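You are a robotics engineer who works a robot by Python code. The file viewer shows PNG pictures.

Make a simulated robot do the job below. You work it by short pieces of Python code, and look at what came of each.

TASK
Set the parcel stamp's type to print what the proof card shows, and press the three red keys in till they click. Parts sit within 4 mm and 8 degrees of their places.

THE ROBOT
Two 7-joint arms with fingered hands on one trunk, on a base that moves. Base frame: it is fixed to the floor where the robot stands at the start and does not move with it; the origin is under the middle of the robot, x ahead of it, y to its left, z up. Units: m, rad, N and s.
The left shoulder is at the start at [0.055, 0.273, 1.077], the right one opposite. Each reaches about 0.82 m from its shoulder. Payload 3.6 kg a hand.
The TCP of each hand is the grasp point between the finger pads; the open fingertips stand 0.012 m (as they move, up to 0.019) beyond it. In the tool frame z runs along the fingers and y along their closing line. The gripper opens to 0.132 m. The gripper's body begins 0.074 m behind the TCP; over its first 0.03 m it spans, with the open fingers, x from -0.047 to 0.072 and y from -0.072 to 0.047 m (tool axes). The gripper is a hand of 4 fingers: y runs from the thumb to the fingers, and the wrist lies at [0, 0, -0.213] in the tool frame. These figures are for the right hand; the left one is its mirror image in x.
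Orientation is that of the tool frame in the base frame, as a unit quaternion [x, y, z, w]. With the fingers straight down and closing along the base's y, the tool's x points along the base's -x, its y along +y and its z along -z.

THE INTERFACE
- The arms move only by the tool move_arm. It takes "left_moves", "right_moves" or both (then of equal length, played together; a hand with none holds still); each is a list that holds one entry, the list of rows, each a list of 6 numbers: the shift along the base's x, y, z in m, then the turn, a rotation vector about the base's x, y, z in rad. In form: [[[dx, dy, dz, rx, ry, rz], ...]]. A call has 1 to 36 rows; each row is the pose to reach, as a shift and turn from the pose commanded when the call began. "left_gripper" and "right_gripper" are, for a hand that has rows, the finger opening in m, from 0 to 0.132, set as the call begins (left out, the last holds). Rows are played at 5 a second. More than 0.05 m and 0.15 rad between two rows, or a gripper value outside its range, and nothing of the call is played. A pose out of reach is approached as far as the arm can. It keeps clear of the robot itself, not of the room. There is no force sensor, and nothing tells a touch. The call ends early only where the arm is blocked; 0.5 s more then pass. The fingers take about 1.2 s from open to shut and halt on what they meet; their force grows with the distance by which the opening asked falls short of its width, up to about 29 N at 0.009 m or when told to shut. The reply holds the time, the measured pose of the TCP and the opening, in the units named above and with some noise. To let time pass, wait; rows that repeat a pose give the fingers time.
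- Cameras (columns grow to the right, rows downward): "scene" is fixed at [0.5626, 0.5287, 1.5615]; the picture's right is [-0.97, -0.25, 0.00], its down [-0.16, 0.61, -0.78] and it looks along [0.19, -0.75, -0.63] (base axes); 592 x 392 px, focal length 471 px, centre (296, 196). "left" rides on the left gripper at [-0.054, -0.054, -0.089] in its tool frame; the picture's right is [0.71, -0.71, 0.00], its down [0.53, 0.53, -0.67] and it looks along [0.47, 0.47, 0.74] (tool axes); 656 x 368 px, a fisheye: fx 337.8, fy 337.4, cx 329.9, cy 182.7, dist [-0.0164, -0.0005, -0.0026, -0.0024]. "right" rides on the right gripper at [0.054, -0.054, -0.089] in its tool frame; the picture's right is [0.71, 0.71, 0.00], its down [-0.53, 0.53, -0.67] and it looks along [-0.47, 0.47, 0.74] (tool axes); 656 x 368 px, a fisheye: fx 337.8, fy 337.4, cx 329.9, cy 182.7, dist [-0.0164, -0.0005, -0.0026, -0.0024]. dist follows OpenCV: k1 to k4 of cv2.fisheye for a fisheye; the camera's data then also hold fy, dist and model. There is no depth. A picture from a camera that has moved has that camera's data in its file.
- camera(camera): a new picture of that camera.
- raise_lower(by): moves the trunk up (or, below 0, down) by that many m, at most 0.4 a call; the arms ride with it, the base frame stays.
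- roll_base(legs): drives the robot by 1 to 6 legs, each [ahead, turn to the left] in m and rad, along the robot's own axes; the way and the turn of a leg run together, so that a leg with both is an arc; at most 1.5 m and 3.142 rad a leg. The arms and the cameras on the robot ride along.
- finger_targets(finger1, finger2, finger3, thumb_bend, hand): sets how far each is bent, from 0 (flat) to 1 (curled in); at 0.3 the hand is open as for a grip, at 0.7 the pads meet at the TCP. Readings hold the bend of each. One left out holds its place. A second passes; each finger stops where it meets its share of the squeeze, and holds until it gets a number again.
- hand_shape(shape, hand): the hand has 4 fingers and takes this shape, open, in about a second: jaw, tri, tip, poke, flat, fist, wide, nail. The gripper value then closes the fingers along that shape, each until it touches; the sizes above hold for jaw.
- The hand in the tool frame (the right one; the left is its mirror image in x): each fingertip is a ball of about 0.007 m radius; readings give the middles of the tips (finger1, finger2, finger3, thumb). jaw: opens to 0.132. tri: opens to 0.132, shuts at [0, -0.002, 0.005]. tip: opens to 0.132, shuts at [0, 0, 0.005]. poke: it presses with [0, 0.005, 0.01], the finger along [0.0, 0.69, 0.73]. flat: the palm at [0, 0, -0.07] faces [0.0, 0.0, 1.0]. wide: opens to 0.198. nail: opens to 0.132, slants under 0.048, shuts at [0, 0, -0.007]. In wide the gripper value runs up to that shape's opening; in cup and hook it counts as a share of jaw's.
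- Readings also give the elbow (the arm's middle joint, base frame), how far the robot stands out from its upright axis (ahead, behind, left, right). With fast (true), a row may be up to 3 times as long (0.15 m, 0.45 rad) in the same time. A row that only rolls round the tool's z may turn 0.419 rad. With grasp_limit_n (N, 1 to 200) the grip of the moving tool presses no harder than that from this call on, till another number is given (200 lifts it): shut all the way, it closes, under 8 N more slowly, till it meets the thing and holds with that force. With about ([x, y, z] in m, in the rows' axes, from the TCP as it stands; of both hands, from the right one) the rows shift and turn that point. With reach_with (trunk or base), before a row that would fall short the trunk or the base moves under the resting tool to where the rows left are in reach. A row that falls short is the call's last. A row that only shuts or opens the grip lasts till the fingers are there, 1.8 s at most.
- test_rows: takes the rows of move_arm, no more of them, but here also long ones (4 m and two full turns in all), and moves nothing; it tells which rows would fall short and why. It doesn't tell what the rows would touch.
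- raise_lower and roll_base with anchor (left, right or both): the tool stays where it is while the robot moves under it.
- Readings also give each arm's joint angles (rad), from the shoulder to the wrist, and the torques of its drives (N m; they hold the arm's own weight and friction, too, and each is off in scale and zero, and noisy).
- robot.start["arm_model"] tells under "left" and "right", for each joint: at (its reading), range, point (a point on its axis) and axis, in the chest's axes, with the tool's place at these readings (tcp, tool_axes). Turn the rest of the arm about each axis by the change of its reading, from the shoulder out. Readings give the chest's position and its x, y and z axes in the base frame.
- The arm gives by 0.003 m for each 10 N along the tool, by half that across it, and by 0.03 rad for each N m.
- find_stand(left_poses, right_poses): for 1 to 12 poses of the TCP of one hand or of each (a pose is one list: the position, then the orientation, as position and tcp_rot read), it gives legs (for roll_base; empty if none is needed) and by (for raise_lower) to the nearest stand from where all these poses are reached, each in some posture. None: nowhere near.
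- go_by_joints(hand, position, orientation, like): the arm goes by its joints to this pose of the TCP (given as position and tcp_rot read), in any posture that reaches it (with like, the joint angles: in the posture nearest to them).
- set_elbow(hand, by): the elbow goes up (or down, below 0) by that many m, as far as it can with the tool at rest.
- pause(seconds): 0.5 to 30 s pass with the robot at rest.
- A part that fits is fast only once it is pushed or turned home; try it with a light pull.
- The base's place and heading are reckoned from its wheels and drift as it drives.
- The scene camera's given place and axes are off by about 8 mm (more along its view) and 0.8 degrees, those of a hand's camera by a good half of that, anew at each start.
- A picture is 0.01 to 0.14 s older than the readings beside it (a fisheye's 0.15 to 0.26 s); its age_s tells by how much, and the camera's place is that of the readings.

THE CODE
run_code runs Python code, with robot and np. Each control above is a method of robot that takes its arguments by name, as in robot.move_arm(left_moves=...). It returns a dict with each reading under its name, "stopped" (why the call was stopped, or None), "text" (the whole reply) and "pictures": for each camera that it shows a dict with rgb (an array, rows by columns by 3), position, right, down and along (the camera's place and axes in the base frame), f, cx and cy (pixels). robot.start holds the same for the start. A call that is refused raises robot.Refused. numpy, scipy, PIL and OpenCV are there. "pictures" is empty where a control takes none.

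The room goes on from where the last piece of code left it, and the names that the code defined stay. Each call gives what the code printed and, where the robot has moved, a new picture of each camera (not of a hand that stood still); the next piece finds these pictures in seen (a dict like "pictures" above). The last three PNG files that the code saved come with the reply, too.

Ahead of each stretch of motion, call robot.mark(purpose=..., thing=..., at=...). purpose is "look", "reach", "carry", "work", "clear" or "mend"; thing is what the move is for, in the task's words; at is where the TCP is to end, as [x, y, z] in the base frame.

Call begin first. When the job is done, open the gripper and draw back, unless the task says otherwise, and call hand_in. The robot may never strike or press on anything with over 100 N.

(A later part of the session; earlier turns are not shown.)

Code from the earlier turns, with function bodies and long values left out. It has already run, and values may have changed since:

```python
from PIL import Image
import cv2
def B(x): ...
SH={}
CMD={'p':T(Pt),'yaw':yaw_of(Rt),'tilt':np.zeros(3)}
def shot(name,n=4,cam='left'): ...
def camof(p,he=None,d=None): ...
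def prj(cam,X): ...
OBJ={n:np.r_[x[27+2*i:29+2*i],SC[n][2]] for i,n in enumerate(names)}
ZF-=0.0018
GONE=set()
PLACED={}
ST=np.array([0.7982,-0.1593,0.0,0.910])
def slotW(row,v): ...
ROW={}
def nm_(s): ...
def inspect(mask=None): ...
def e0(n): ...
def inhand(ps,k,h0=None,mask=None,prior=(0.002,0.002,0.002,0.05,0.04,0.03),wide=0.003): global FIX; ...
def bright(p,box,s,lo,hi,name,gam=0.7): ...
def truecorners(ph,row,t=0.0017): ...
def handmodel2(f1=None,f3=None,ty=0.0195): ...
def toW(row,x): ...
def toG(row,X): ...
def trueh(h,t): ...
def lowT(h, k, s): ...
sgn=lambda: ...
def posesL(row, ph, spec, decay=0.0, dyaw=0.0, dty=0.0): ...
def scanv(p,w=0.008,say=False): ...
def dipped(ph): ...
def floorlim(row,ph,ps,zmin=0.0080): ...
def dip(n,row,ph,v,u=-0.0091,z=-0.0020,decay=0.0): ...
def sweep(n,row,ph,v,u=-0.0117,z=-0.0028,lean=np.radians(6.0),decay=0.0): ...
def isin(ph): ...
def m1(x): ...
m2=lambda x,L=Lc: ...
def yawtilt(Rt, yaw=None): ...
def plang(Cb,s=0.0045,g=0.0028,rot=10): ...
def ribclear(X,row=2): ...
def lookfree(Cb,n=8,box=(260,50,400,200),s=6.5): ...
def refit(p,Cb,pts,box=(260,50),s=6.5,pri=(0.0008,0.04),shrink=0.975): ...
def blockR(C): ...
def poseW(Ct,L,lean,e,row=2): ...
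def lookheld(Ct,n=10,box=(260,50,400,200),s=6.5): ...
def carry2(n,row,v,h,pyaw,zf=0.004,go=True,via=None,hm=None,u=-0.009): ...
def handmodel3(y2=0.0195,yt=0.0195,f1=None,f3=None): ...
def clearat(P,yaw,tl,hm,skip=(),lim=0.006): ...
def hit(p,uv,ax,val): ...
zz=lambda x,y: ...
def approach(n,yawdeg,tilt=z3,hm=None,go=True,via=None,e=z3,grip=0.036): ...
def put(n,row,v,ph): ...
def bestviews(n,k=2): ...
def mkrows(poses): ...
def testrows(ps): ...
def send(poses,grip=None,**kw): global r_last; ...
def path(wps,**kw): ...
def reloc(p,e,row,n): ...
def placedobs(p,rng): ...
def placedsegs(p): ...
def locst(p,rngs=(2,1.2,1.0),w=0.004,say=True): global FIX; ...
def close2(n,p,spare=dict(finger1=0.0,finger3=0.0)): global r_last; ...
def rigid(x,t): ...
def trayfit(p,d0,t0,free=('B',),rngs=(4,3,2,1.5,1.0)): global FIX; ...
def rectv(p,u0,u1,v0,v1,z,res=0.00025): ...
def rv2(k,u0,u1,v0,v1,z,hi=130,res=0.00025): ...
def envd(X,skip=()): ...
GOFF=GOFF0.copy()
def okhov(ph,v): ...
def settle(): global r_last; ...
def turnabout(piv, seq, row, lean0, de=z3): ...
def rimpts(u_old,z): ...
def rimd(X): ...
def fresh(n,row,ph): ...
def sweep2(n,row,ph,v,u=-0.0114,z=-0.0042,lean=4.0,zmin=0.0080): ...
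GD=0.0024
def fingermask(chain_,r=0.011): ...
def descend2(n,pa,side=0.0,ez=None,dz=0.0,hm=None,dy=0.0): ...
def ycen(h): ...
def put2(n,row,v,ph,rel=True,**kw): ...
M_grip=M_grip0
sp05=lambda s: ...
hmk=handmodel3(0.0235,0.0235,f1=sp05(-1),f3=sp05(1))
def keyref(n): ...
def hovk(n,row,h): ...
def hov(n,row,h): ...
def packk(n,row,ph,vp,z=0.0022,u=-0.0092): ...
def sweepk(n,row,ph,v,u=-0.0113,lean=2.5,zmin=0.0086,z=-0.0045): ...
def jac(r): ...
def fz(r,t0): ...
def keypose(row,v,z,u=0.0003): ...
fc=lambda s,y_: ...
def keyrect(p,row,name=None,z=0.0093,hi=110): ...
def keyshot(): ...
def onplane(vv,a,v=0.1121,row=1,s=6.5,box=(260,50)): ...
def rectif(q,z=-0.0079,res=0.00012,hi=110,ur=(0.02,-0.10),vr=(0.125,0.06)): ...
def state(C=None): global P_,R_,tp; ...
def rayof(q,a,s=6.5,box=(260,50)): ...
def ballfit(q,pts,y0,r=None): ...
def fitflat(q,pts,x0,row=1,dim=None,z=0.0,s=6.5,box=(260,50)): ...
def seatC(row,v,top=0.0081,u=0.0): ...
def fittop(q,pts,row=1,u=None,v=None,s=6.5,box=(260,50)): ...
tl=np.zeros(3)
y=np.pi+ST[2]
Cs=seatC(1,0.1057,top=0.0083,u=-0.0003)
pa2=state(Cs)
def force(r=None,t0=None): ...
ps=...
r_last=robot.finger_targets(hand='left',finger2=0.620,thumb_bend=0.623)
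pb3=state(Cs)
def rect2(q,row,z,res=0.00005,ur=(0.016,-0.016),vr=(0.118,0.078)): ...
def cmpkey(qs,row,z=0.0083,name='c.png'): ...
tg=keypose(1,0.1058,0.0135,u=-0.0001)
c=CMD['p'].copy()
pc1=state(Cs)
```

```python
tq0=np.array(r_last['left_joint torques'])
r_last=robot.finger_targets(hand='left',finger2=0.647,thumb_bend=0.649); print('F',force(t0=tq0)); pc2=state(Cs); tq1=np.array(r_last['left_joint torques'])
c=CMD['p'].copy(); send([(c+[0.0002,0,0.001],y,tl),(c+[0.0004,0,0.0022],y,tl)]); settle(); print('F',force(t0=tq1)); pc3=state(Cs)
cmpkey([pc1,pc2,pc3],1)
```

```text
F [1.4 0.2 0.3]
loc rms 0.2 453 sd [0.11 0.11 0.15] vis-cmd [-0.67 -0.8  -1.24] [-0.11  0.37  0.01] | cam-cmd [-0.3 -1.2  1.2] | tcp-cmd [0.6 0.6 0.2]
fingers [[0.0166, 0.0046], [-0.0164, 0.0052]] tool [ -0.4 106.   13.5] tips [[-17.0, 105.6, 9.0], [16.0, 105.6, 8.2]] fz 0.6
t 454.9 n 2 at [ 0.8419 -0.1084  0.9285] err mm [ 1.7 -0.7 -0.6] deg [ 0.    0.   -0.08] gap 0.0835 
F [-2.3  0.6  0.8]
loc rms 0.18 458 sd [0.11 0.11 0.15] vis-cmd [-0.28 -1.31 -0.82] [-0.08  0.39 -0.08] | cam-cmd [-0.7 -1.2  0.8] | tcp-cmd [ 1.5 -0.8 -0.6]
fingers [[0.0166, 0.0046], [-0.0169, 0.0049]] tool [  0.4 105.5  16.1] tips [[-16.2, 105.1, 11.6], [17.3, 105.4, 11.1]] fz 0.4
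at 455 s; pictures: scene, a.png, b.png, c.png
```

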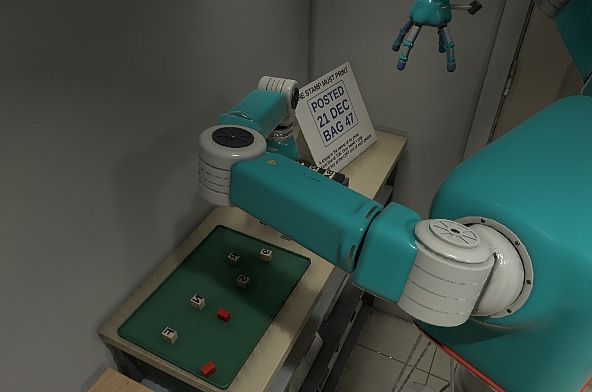

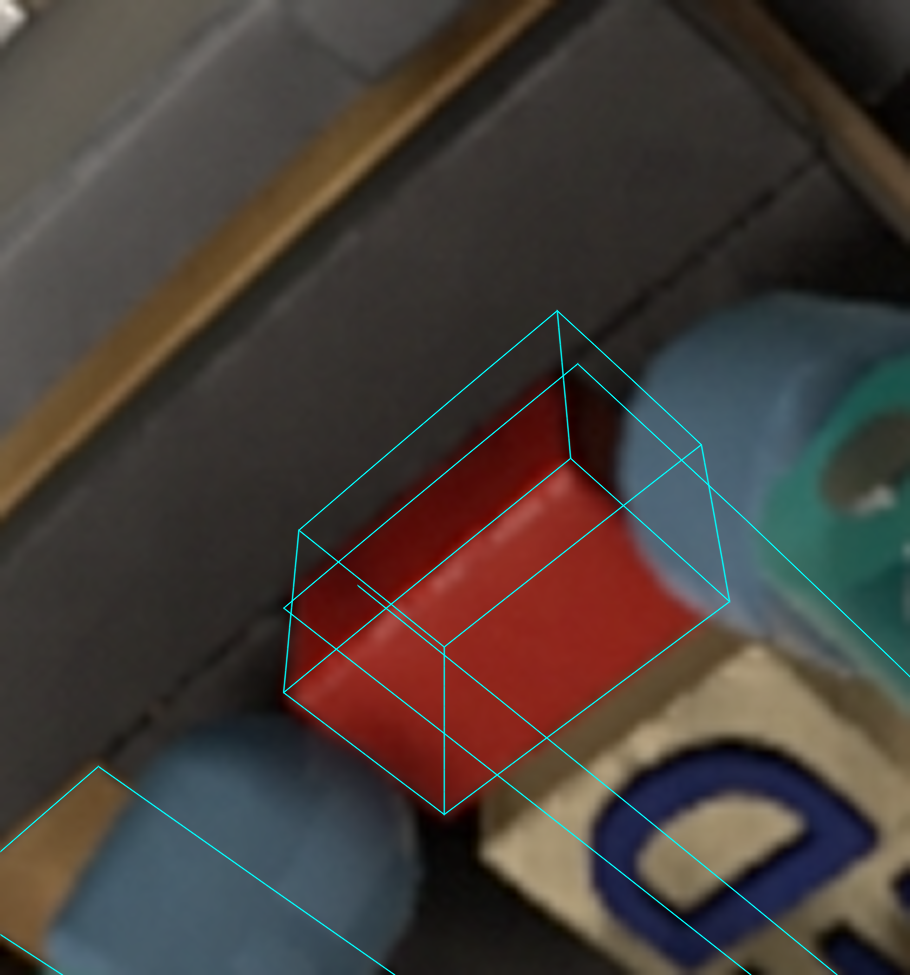

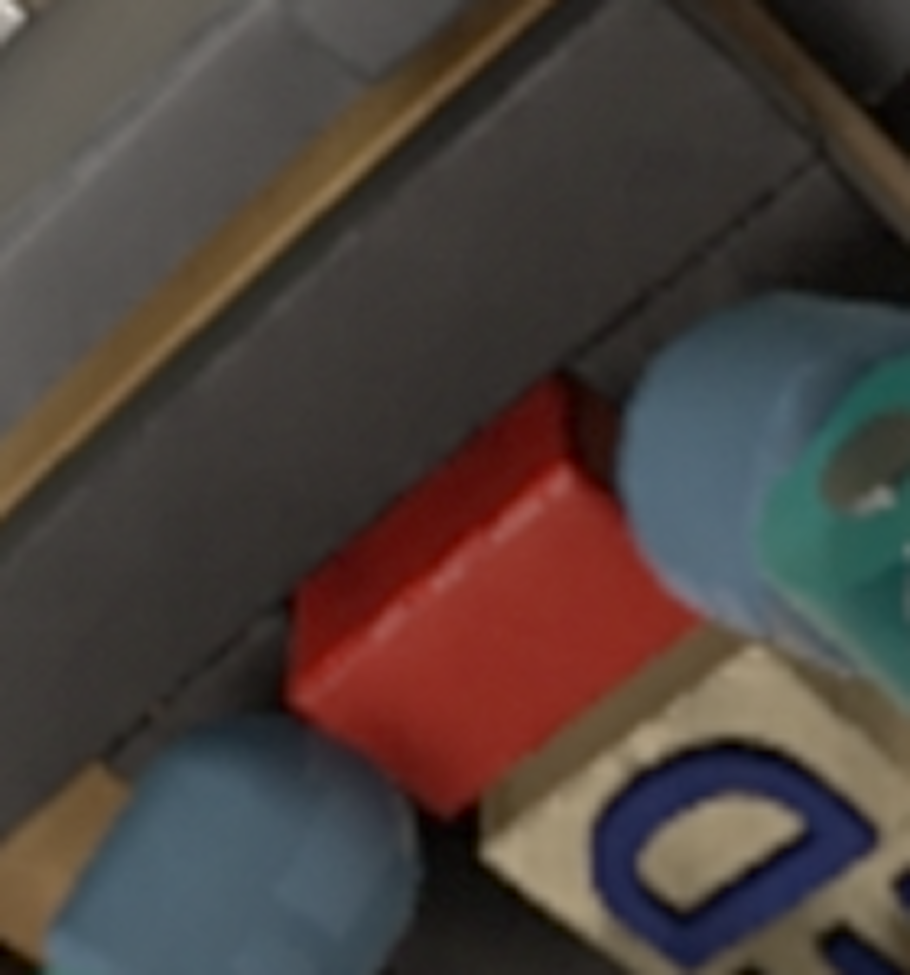

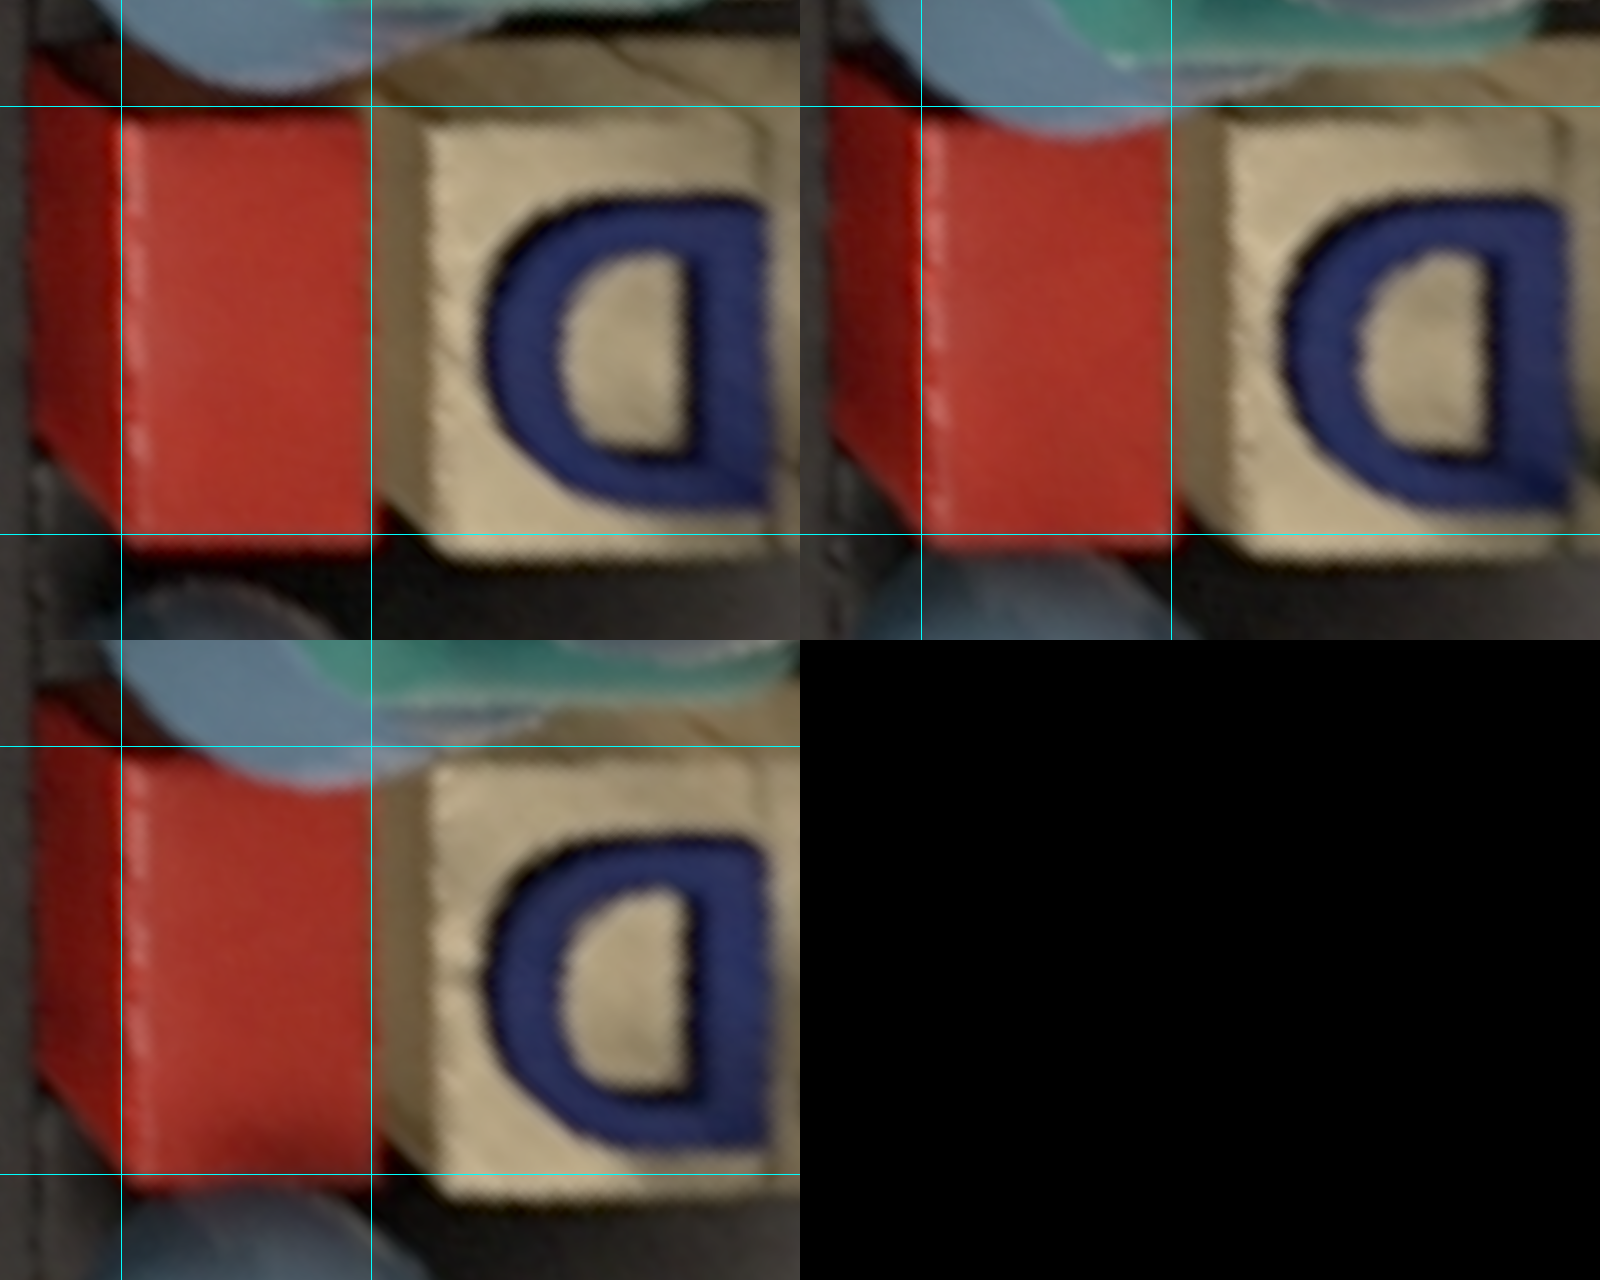

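```python
ims=[]
for q in (pc1,pc2,pc3,SH['P195']):
    im=bright(q,(275,85,400,200),5.5,0,130,'x.png').copy()
    for k_ in range(0,im.shape[1],55): cv2.line(im,(k_,0),(k_,im.shape[0]),(255,255,0),1) if k_%110==0 else None
    for k_ in range(0,im.shape[0],110): cv2.line(im,(0,k_),(im.shape[1],k_),(255,255,0),1)
    ims.append(im)
Image.fromarray(np.vstack([np.hstack(ims[:2]),np.hstack(ims[2:])])).save('c.png')
def shift(q1,q2,box):
    a=q1['avg'][box[1]:box[3],box[0]:box[2]].mean(2).astype(np.float32); b=q2['avg'][box[1]:box[3],box[0]:box[2]].mean(2).astype(np.float32)
    W=np.eye(2,3,dtype=np.float32); _,W=cv2.findTransformECC(a,b,W,cv2.MOTION_TRANSLATION,(3,100,1e-6),None,3); return np.round(W[:,2],2)
for a,b in ((pc1,pc2),(pc2,pc3)): print('thumb',shift(a,b,(378,108,412,142)),'f2',shift(a,b,(252,200,285,230)))
```

```text
thumb [-4.23  1.  ] f2 [ 4.52 -3.3 ]
thumb [0.07 0.07] f2 [ 1.13 -1.68]
at 455 s; pictures: x.png, c.png
```

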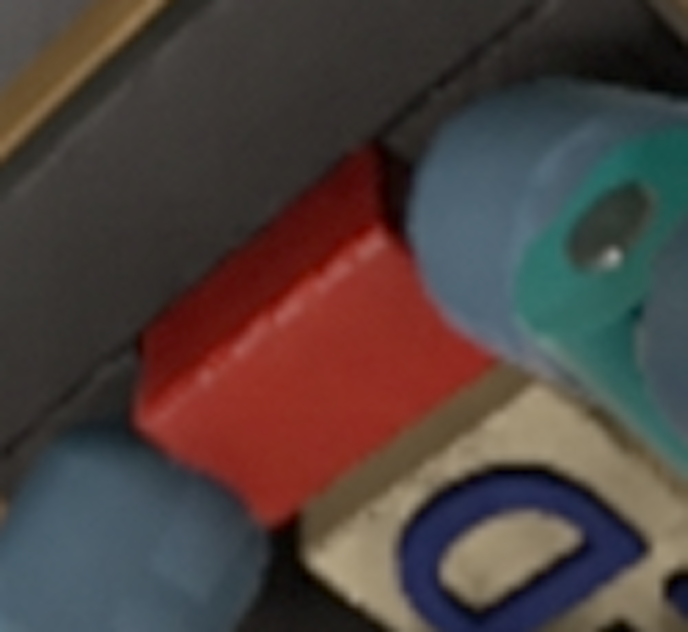

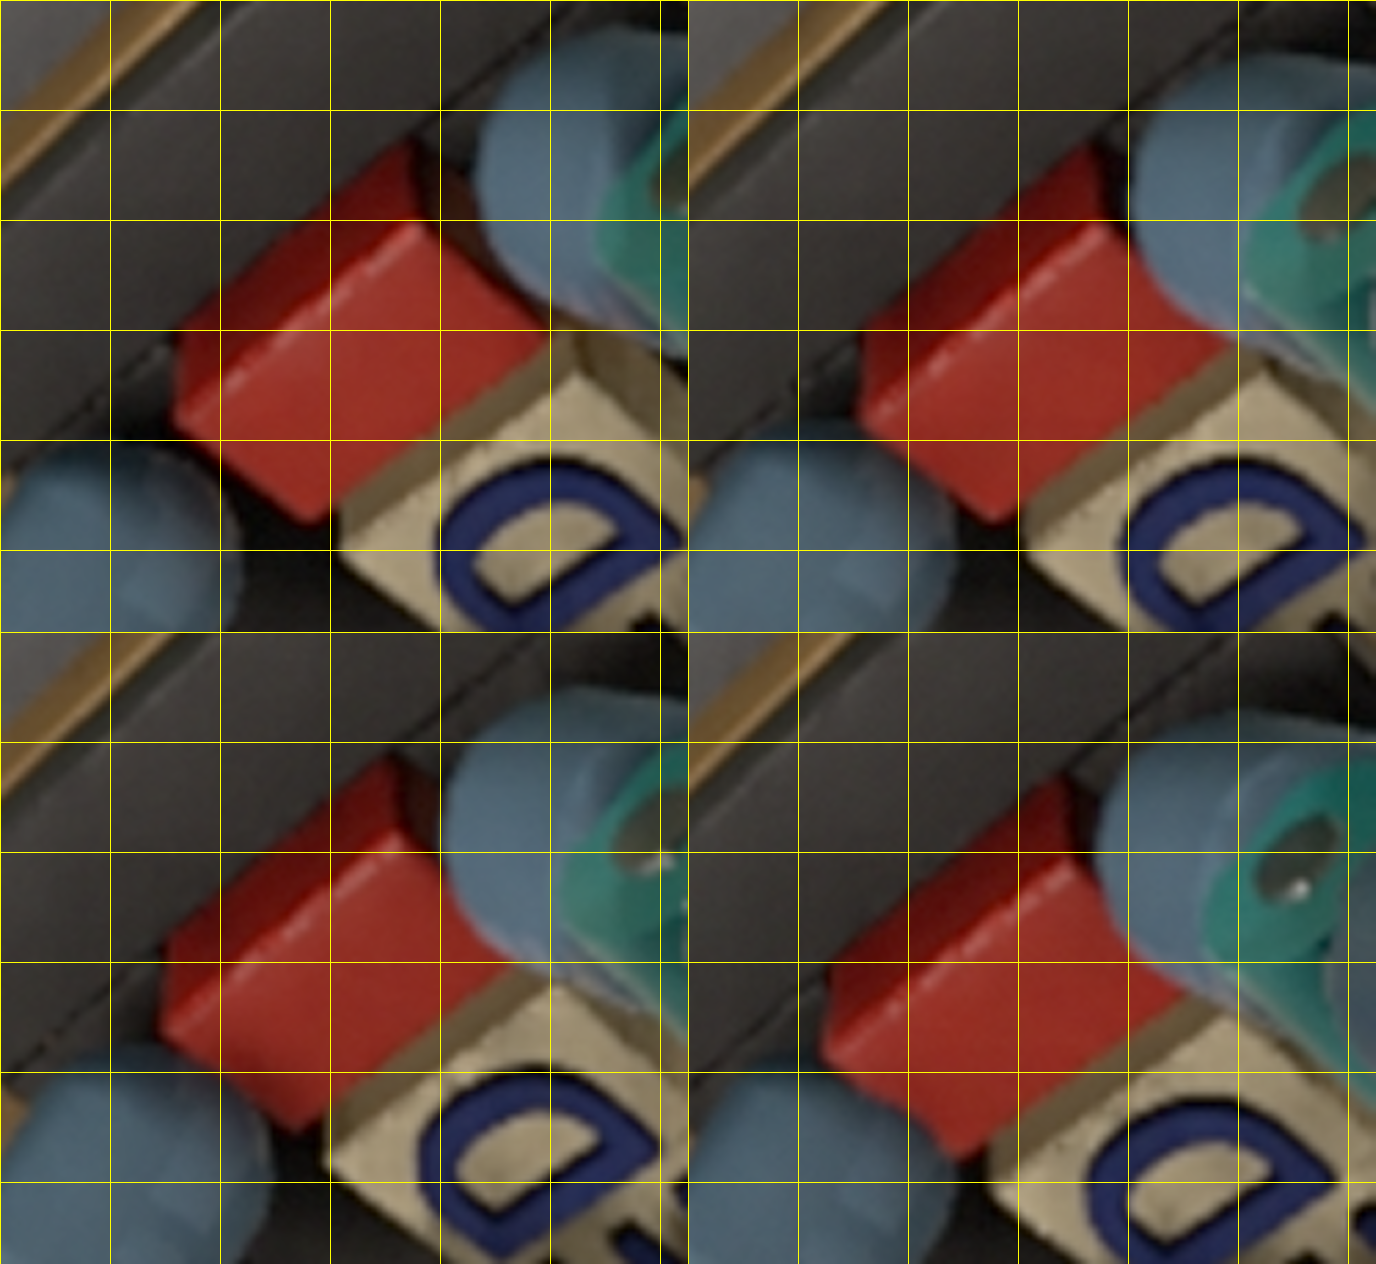

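```python
c=CMD['p'].copy(); send([(c+[-0.0005,0.0002,-0.0018],y,tl),(c+[-0.0007,0.0003,-0.0028],y,tl)]); settle(); pd1=state(Cs); tq0=np.array(r_last['left_joint torques'])
```

```text
t 456.3 n 2 at [ 0.84   -0.1076  0.9255] err mm [ 0.5 -0.2 -0.8] deg [ 0.    0.   -0.08] gap 0.0838 
loc rms 0.19 433 sd [0.12 0.11 0.16] vis-cmd [ 0.18 -1.03 -0.9 ] [-0.09  0.33 -0.02] | cam-cmd [ 0.  -1.1 -0.4] | tcp-cmd [ 1.  -0.1 -1. ]
fingers [[0.0173, 0.0057], [-0.0162, 0.0048]] tool [  0.2 106.1  13.2] tips [[-17.1, 106.7, 7.6], [16.4, 106.6, 8.3]] fz 1.1
at 457 s; pictures: scene, left, a.png, b.png
```

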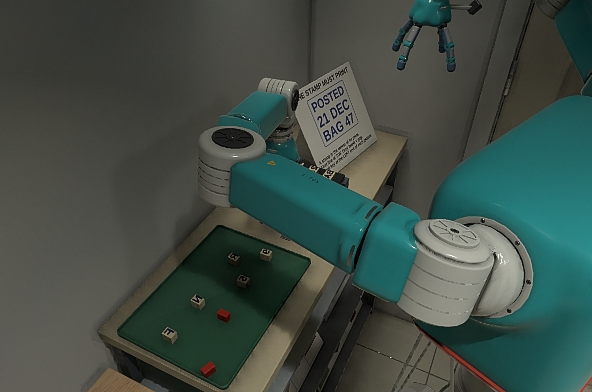

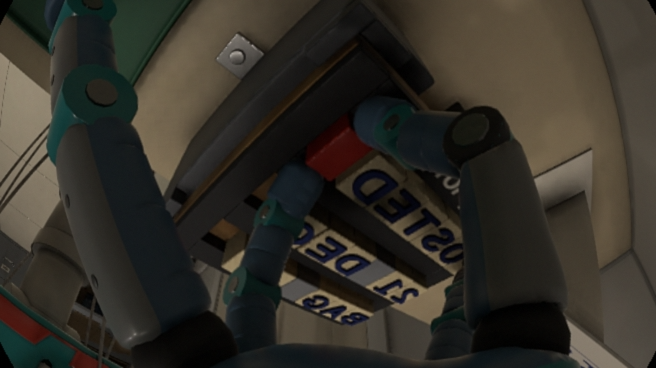

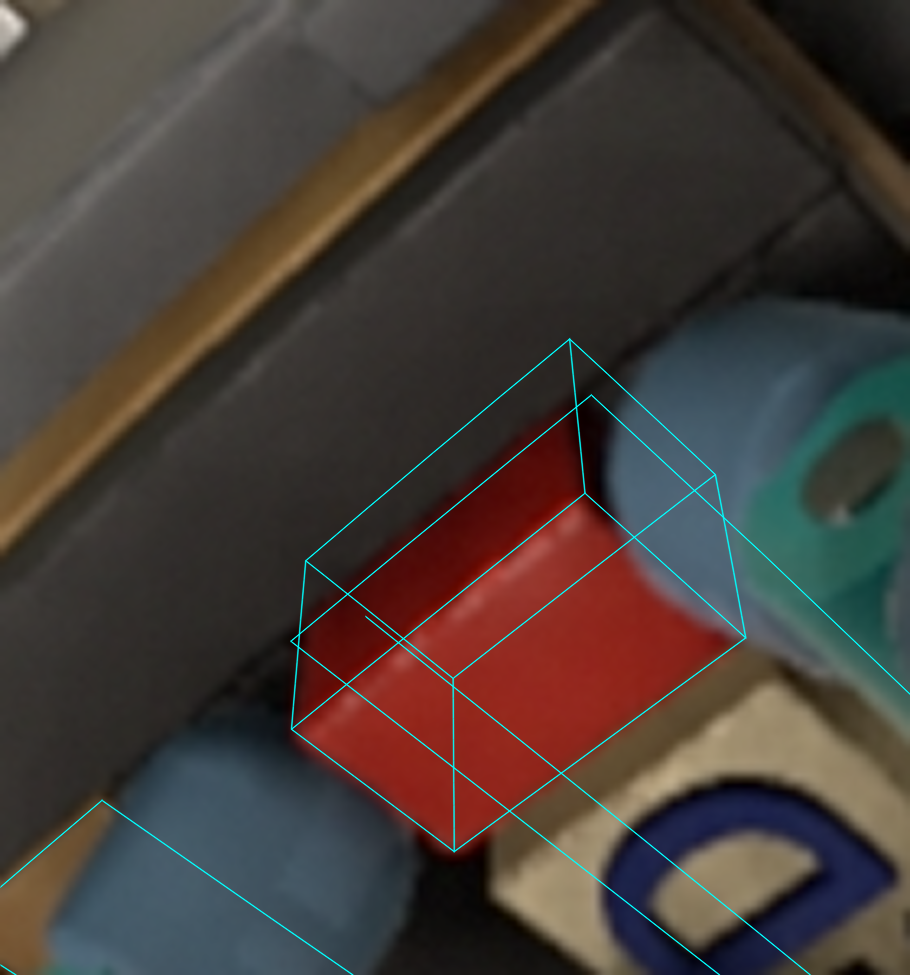

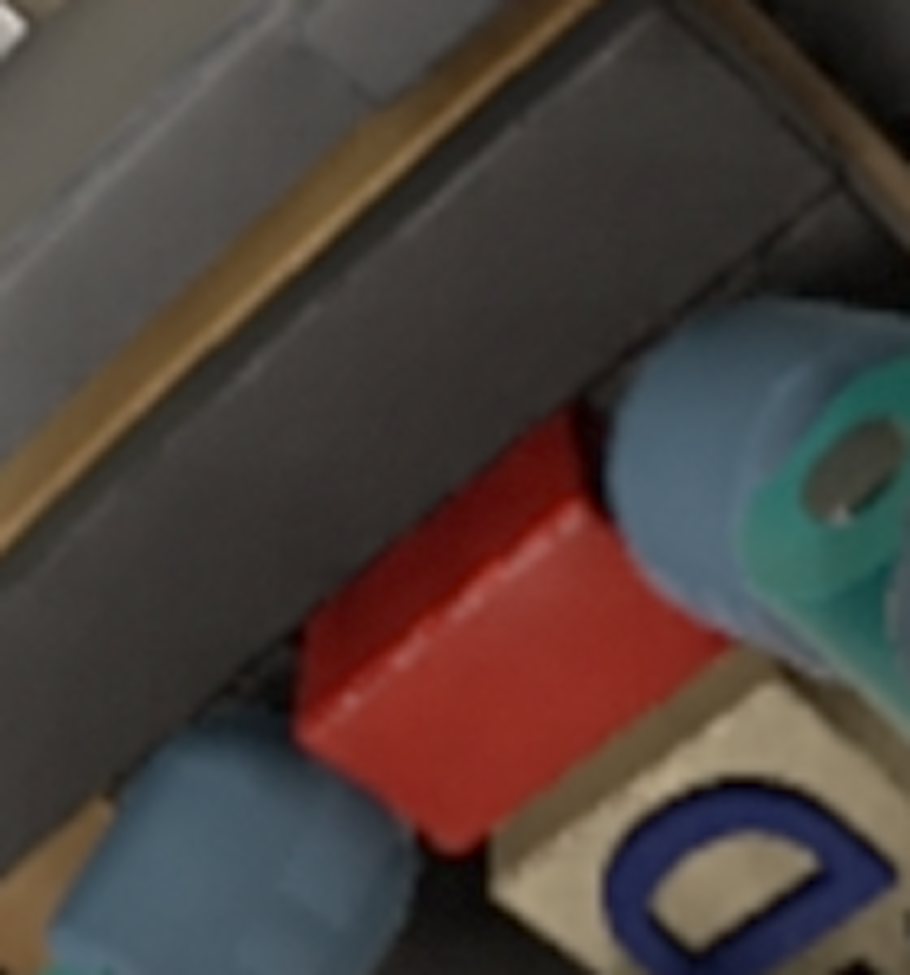

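```python
print(r_last['t'], np.round(toG(1,CMD['p'])*1e3,1), r_last['left_bend'], list(SH)[-3:])
```

```text
456.8 [ -0.  107.1  14.1] [0.05, 0.64, 0.08, 0.64] ['Z227', 'Z228', 'Z229']
at 457 s; pictures: none, as the robot has not moved
```

```python
robot.mark(purpose='work',thing='red key',at=[float(x) for x in B(CMD['p']+[0,0,0.002])])
r_last=robot.finger_targets(hand='left',finger2=0.653,thumb_bend=0.658); print('F',force(t0=tq0)); pd2=state(Cs); tq1=np.array(r_last['left_joint torques'])
c=CMD['p'].copy(); send([(c+[0,0,0.001],y,tl),(c+[0,0,0.0022],y,tl)]); settle(); print('F',force(t0=tq1)); pd3=state(Cs)
for a,b in ((pd1,pd2),(pd2,pd3)): print('thumb',shift(a,b,(378,108,412,142)),'f2',shift(a,b,(252,200,285,230)))
cmpkey([pd1,pd2,pd3],1)
```

```text
F [-2.   1.2  2.3]
loc rms 0.18 437 sd [0.11 0.11 0.15] vis-cmd [-0.97 -1.15  0.19] [-0.14  0.43 -0.06] | cam-cmd [-0.7 -1.3  0.4] | tcp-cmd [-0.1 -0.3  0.5]
fingers [[0.0149, 0.0061], [-0.0155, 0.0054]] tool [ -1.  105.9  14.3] tips [[-15.9, 106.0, 8.3], [14.5, 105.7, 8.8]] fz 2.4
t 458.4 n 2 at [ 0.8399 -0.108   0.9272] err mm [ 0.3 -0.6 -1.3] deg [ 0.07  0.09 -0.08] gap 0.0837 
F [ 0.4 -1.6 -6.2]
loc rms 0.19 446 sd [0.11 0.11 0.15] vis-cmd [-0.57 -1.34 -1.71] [0.06 0.46 0.02] | cam-cmd [ 0.6 -1.2  0.1] | tcp-cmd [-0.4 -1.4  0.2]
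fingers [[0.0149, 0.0061], [-0.0155, 0.0054]] tool [ -0.6 105.8  14.6] tips [[-15.5, 105.9, 8.6], [14.9, 105.6, 9.1]] fz -3.1
thumb [-0.98 -1.27] f2 [ 5.47 -5.3 ]
thumb [0.25 1.11] f2 [-0.45  0.28]
at 459 s; pictures: scene, a.png, b.png, c.png
```

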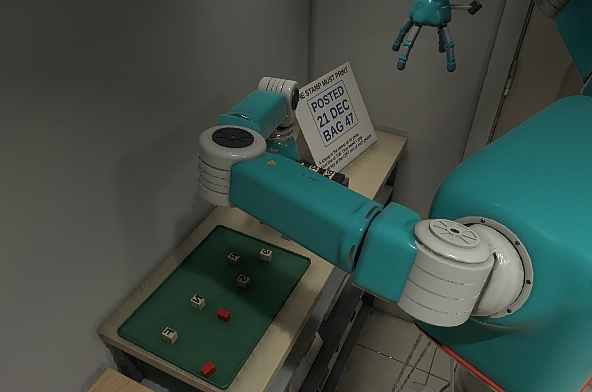

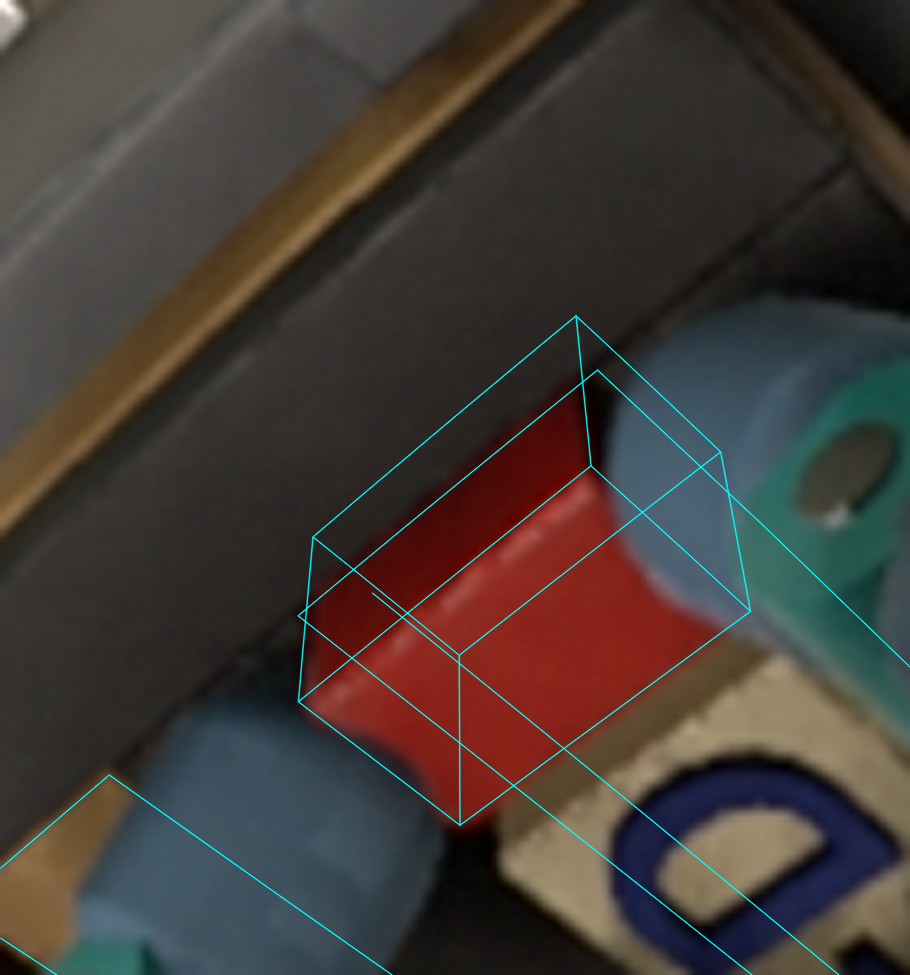

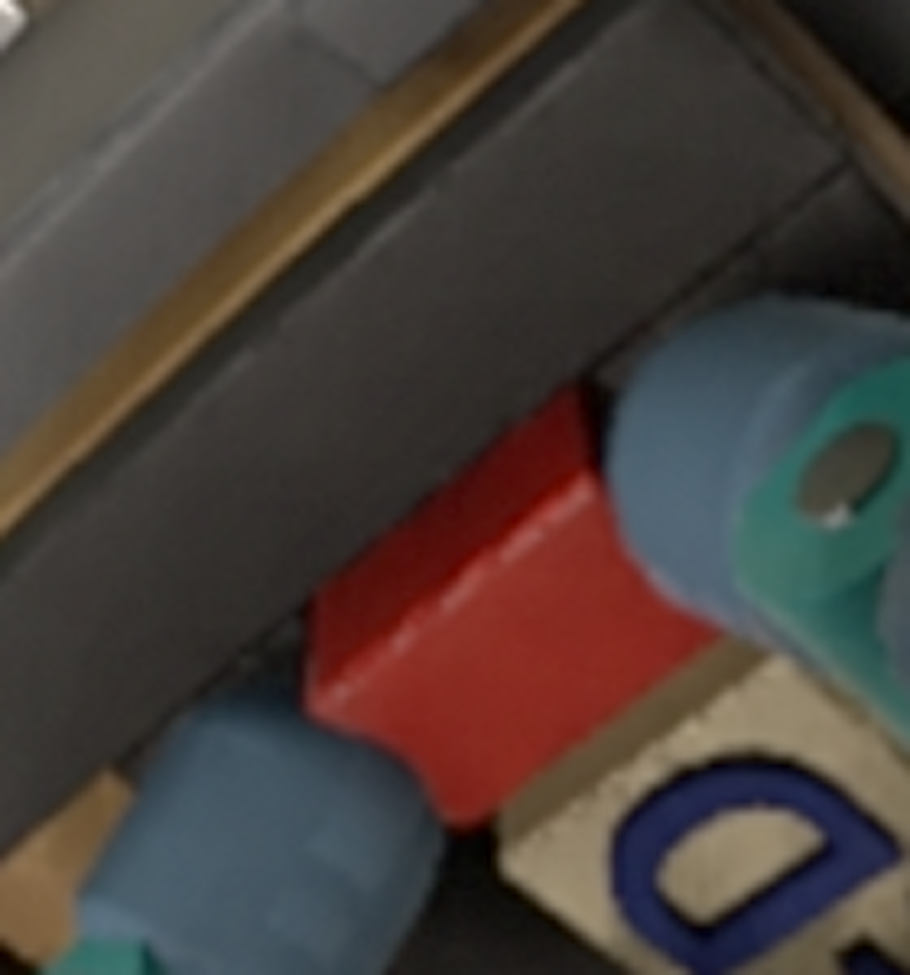

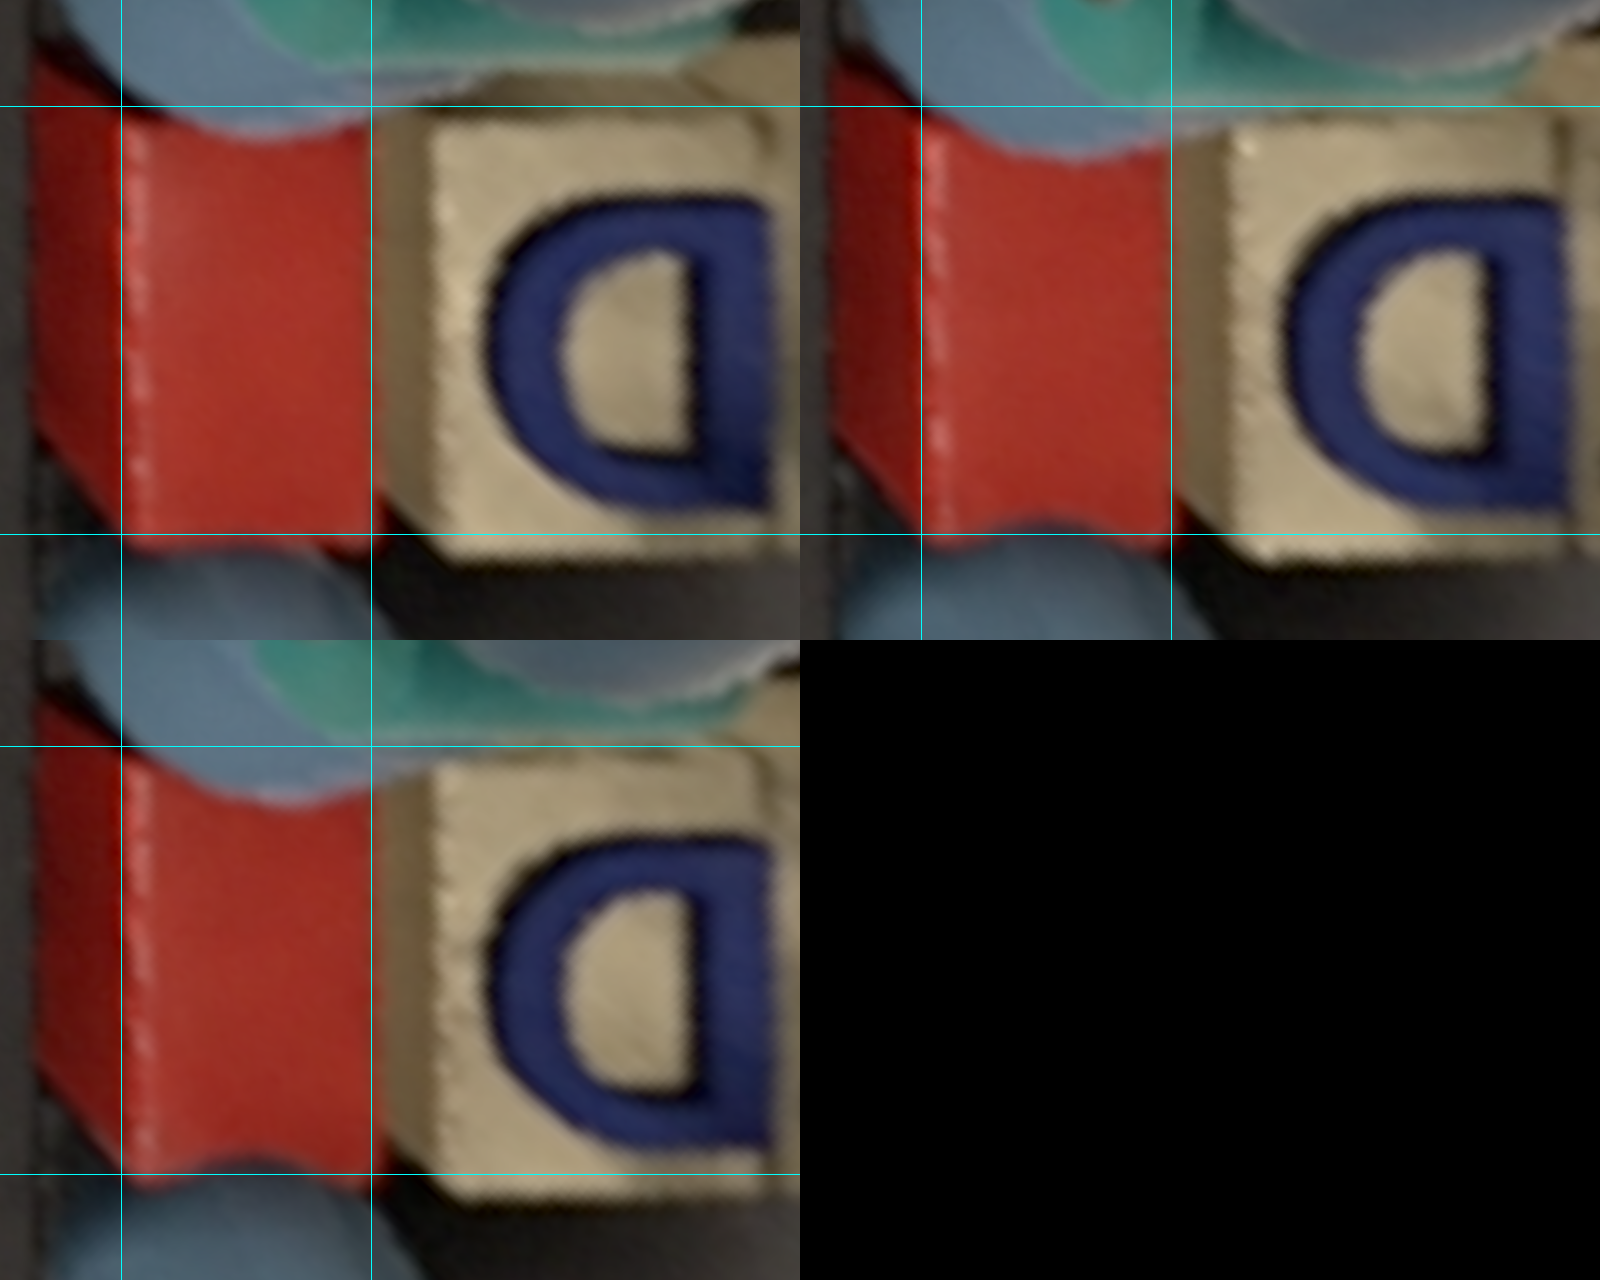

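```python
c=CMD['p'].copy(); tg=c+[0,0.006,0.026]
robot.mark(purpose='clear',thing='red key',at=[float(x) for x in B(tg)])
send([(c,y,tl),(c+[0,0,0.005],y,tl),(c+[0,0.001,0.015],y,tl),(tg,y,tl)],grip=0.034)
pe=inspect(); cmpkey([pd1,pe],1)
n='k2'; row=2; print(OBJ[n],OBJ['k3'],GONE)
ps=approach(n,179,e=e0(n),hm=hmk,grip=0.034,go=False)
print(GD,GOFF,ZF)
```

```text
t 460.1 n 4 at [ 0.8406 -0.1029  0.9535] err mm [ 1.1 -1.5 -1. ] deg [ 0.    0.   -0.08] gap 0.0329 
loc rms 0.2 524 sd [0.1  0.1  0.17] vis-cmd [ 0.71 -1.75 -1.38] [-0.12  0.24  0.16] | cam-cmd [ 1.7 -0.8  0.6] | tcp-cmd [ 1.1 -1.5 -1. ]
  k1 u,v,z [ -0.89 104.82  -8.75] yaw 0.2 sd [0.28 0.31 0.62] rms 0.22 43
  Db u,v,z [ 0.2  88.43 -7.47] yaw 0.5 sd [0.47 0.58 0.97] rms 0.19 23
  Eb u,v,z [ 0.32 72.53 -7.5 ] yaw 0.7 sd [0.45 0.67 0.91] rms 0.26 22
  C u,v,z [-0.06 90.09 -7.88] yaw -0.4 sd [0.51 0.58 0.77] rms 0.09 15
  T u,v,z [-0.11 56.41 -7.93] yaw -0.2 sd [0.26 0.51 0.58] rms 0.3 33
  Ea u,v,z [-0.06 72.26 -8.06] yaw -0.7 sd [0.4  0.4  0.54] rms 0.25 33
  S u,v,z [-0.2  40.87 -8.6 ] yaw -0.1 sd [0.25 0.62 0.59] rms 0.33 29
  Da u,v,z [-0.34 55.56 -8.4 ] yaw -0.4 sd [0.4  0.48 0.53] rms 0.28 34
  7 u,v,z [-0.   89.31 -7.76] yaw -0.1 sd [0.58 0.35 0.53] rms 0.29 12
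  O u,v,z [-0.03 23.33 -8.19] yaw 0.4 sd [0.28 0.78 0.65] rms 0.21 25
  b2 u,v,z [-0.2  39.59 -8.28] yaw 1.2 sd [0.38 0.53 0.5 ] rms 0.15 44
  P u,v,z [ 0.2   7.43 -7.86] yaw -0.2 sd [0.43 1.12 0.88] rms 0.2 14
  1 u,v,z [-0.13 24.18 -8.  ] yaw 1.1 sd [0.44 0.67 0.58] rms 0.32 29
  b1 u,v,z [ 0.39 56.23 -7.52] yaw 2.0 sd [0.51 0.47 0.48] rms 0.39 39
  G u,v,z [ 0.23 39.45 -7.4 ] yaw -0.2 sd [0.52 0.54 0.48] rms 0.31 28
  2 u,v,z [-0.17  9.18 -7.97] yaw -0.2 sd [0.43 0.77 0.57] rms 0.36 29
  A u,v,z [ 0.05 24.14 -7.38] yaw 1.1 sd [0.52 0.64 0.48] rms 0.44 25
  B u,v,z [-0.3   8.34 -7.32] yaw 0.1 sd [0.53 0.65 0.48] rms 0.37 26
[ 0.8048  0.1896 -0.0211] [0.767  0.2962 1.2103] {'Da', 'G', 'O', '1', 'B', '7', '2', 'Ea', 'k1', 'S', 'C', '4', 'P', 'Eb', 'A', 'b1', 'b2', 'Db', 'T'}
k2 yaw 178.8 q7 1.23
rows 12 near: {}
at grasp {'5': ('f3', 2.3)}
0.0024 [0.0003 0.0016 0.    ] 0.8218026614433411
at 460 s; pictures: scene, left, a.png, c.png
```

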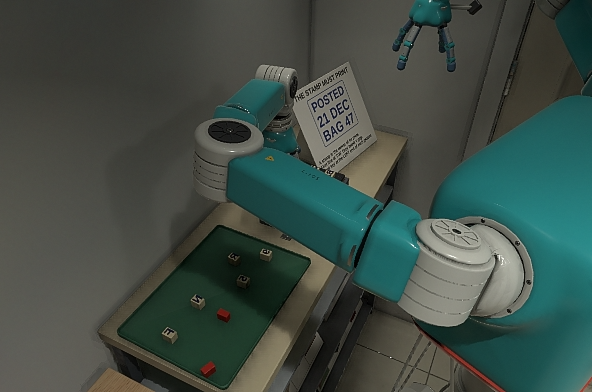

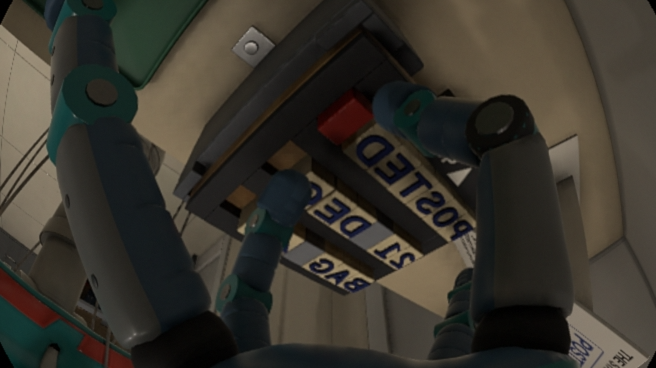

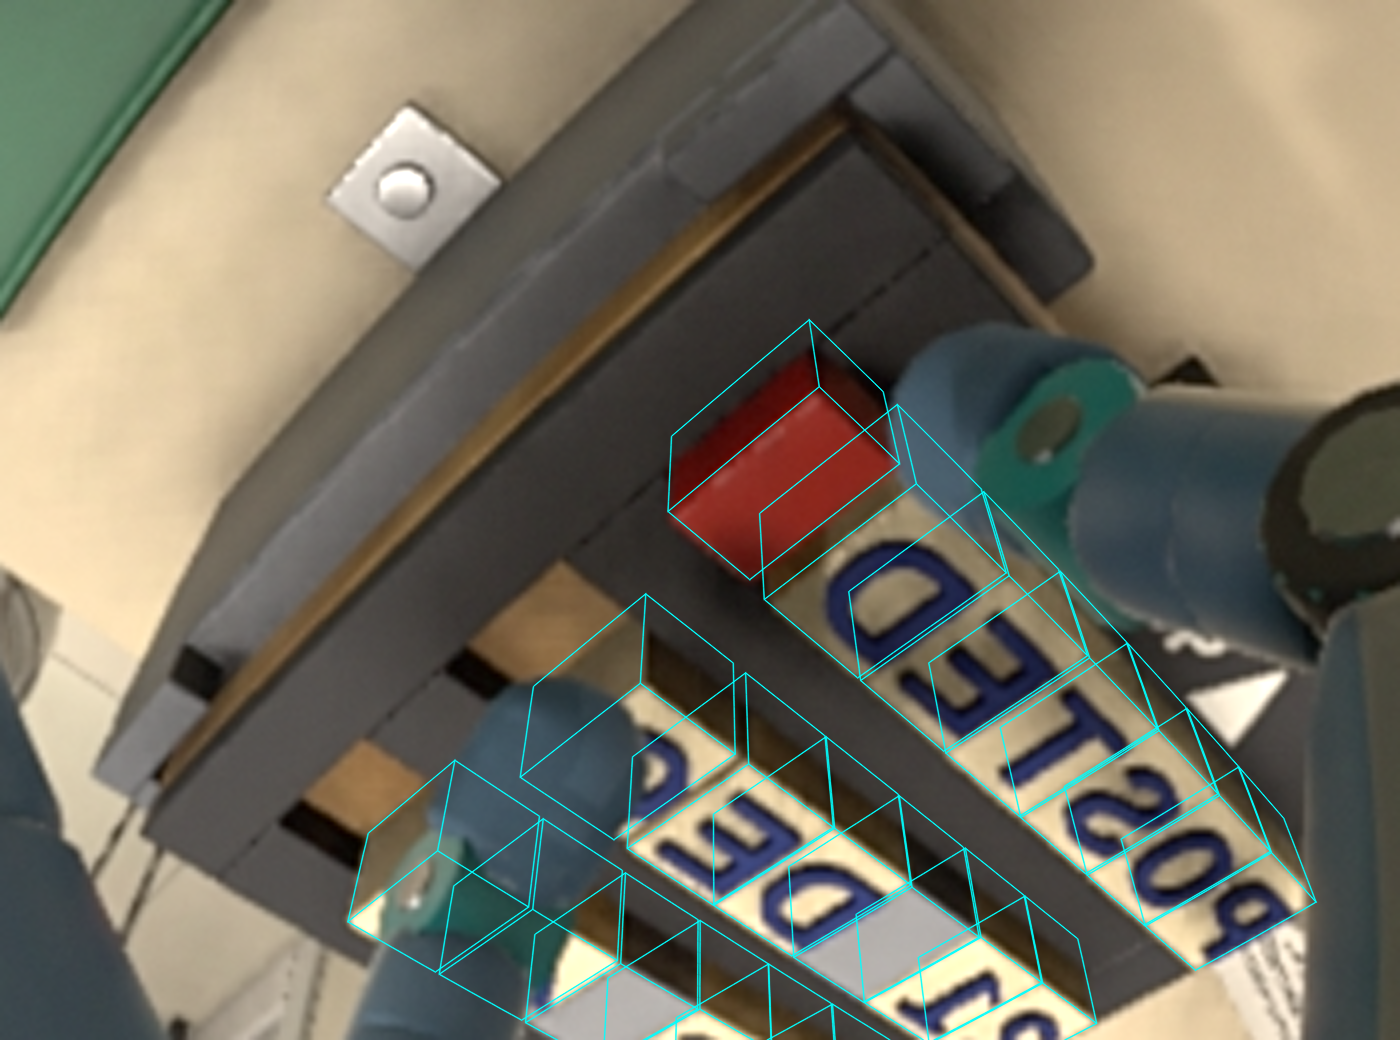

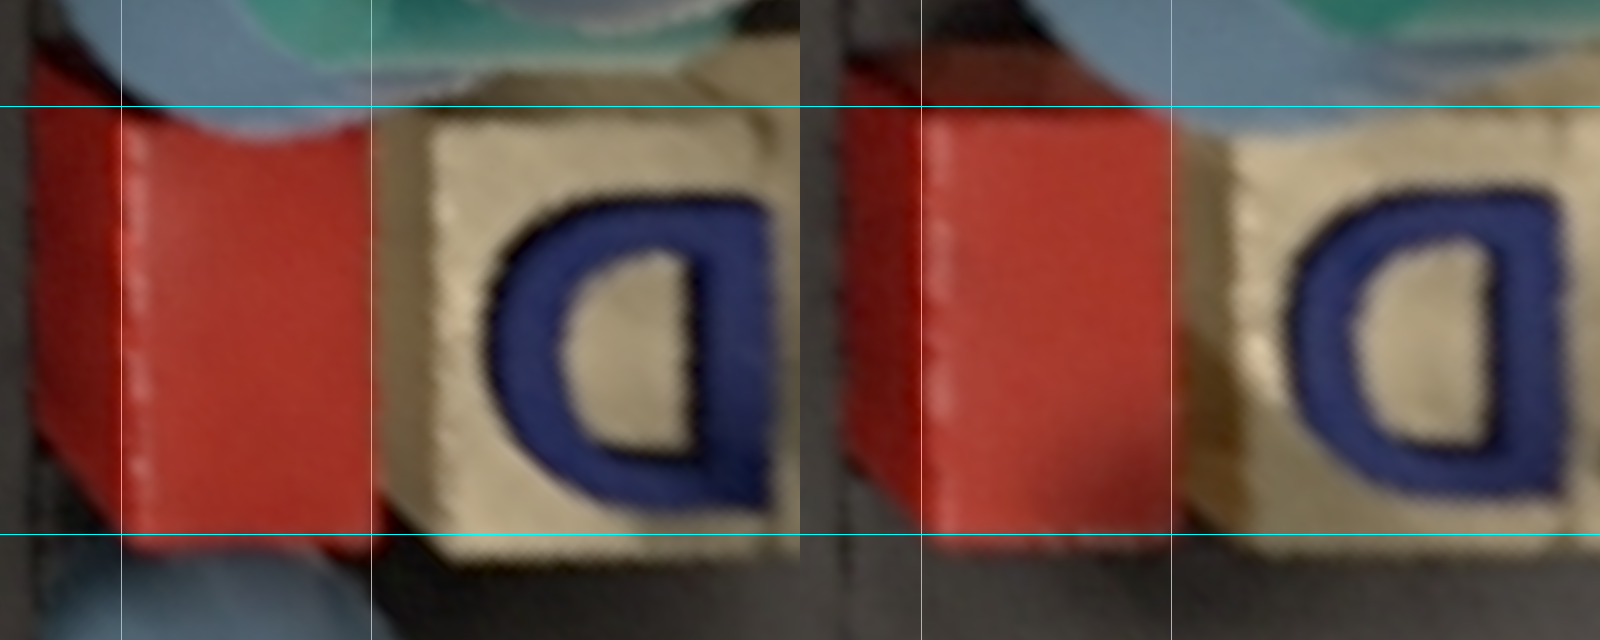

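```python
q=dict(SH['H186']); print('old',np.round(q['h'][:3]*1e3,2),np.round(q['ht'][:3]*1e3,2)); inhand(q,'k',q['h'],M_grip)
pa=approach(n,179,e=e0(n),hm=hmk,grip=0.034)
```

```text
old [-0.08  1.77  2.25] [-1.13  0.82  0.3 ]
in hand mm [-0.67  1.22  1.33] deg [ 1.02 -0.23  0.21] sd [0.24 0.22 0.35 0.55 0.46 0.32] rms 0.17 70
k2 yaw 178.8 q7 1.23
rows 12 near: {}
at grasp {'5': ('f3', 2.3)}
t 462.9 n 12 at [0.8069 0.1875 0.8614] err mm [-0.   1.5 -0.5] deg [ 0.25 -0.06  0.23] gap 0.0344 
loc rms 0.24 211 moved {}
vis-cmd [ 0.78  5.17 -1.66] [0.18 0.07 0.04] | cam-cmd [0.4 1.6 0.5] | tcp-cmd [-0.   1.5 -0.5]
k2 [0.8046 0.1901] -0.7 pts 94 bend [0.05, 0.59, 0.06, 0.59]
at 463 s; pictures: scene, left, a.png
```

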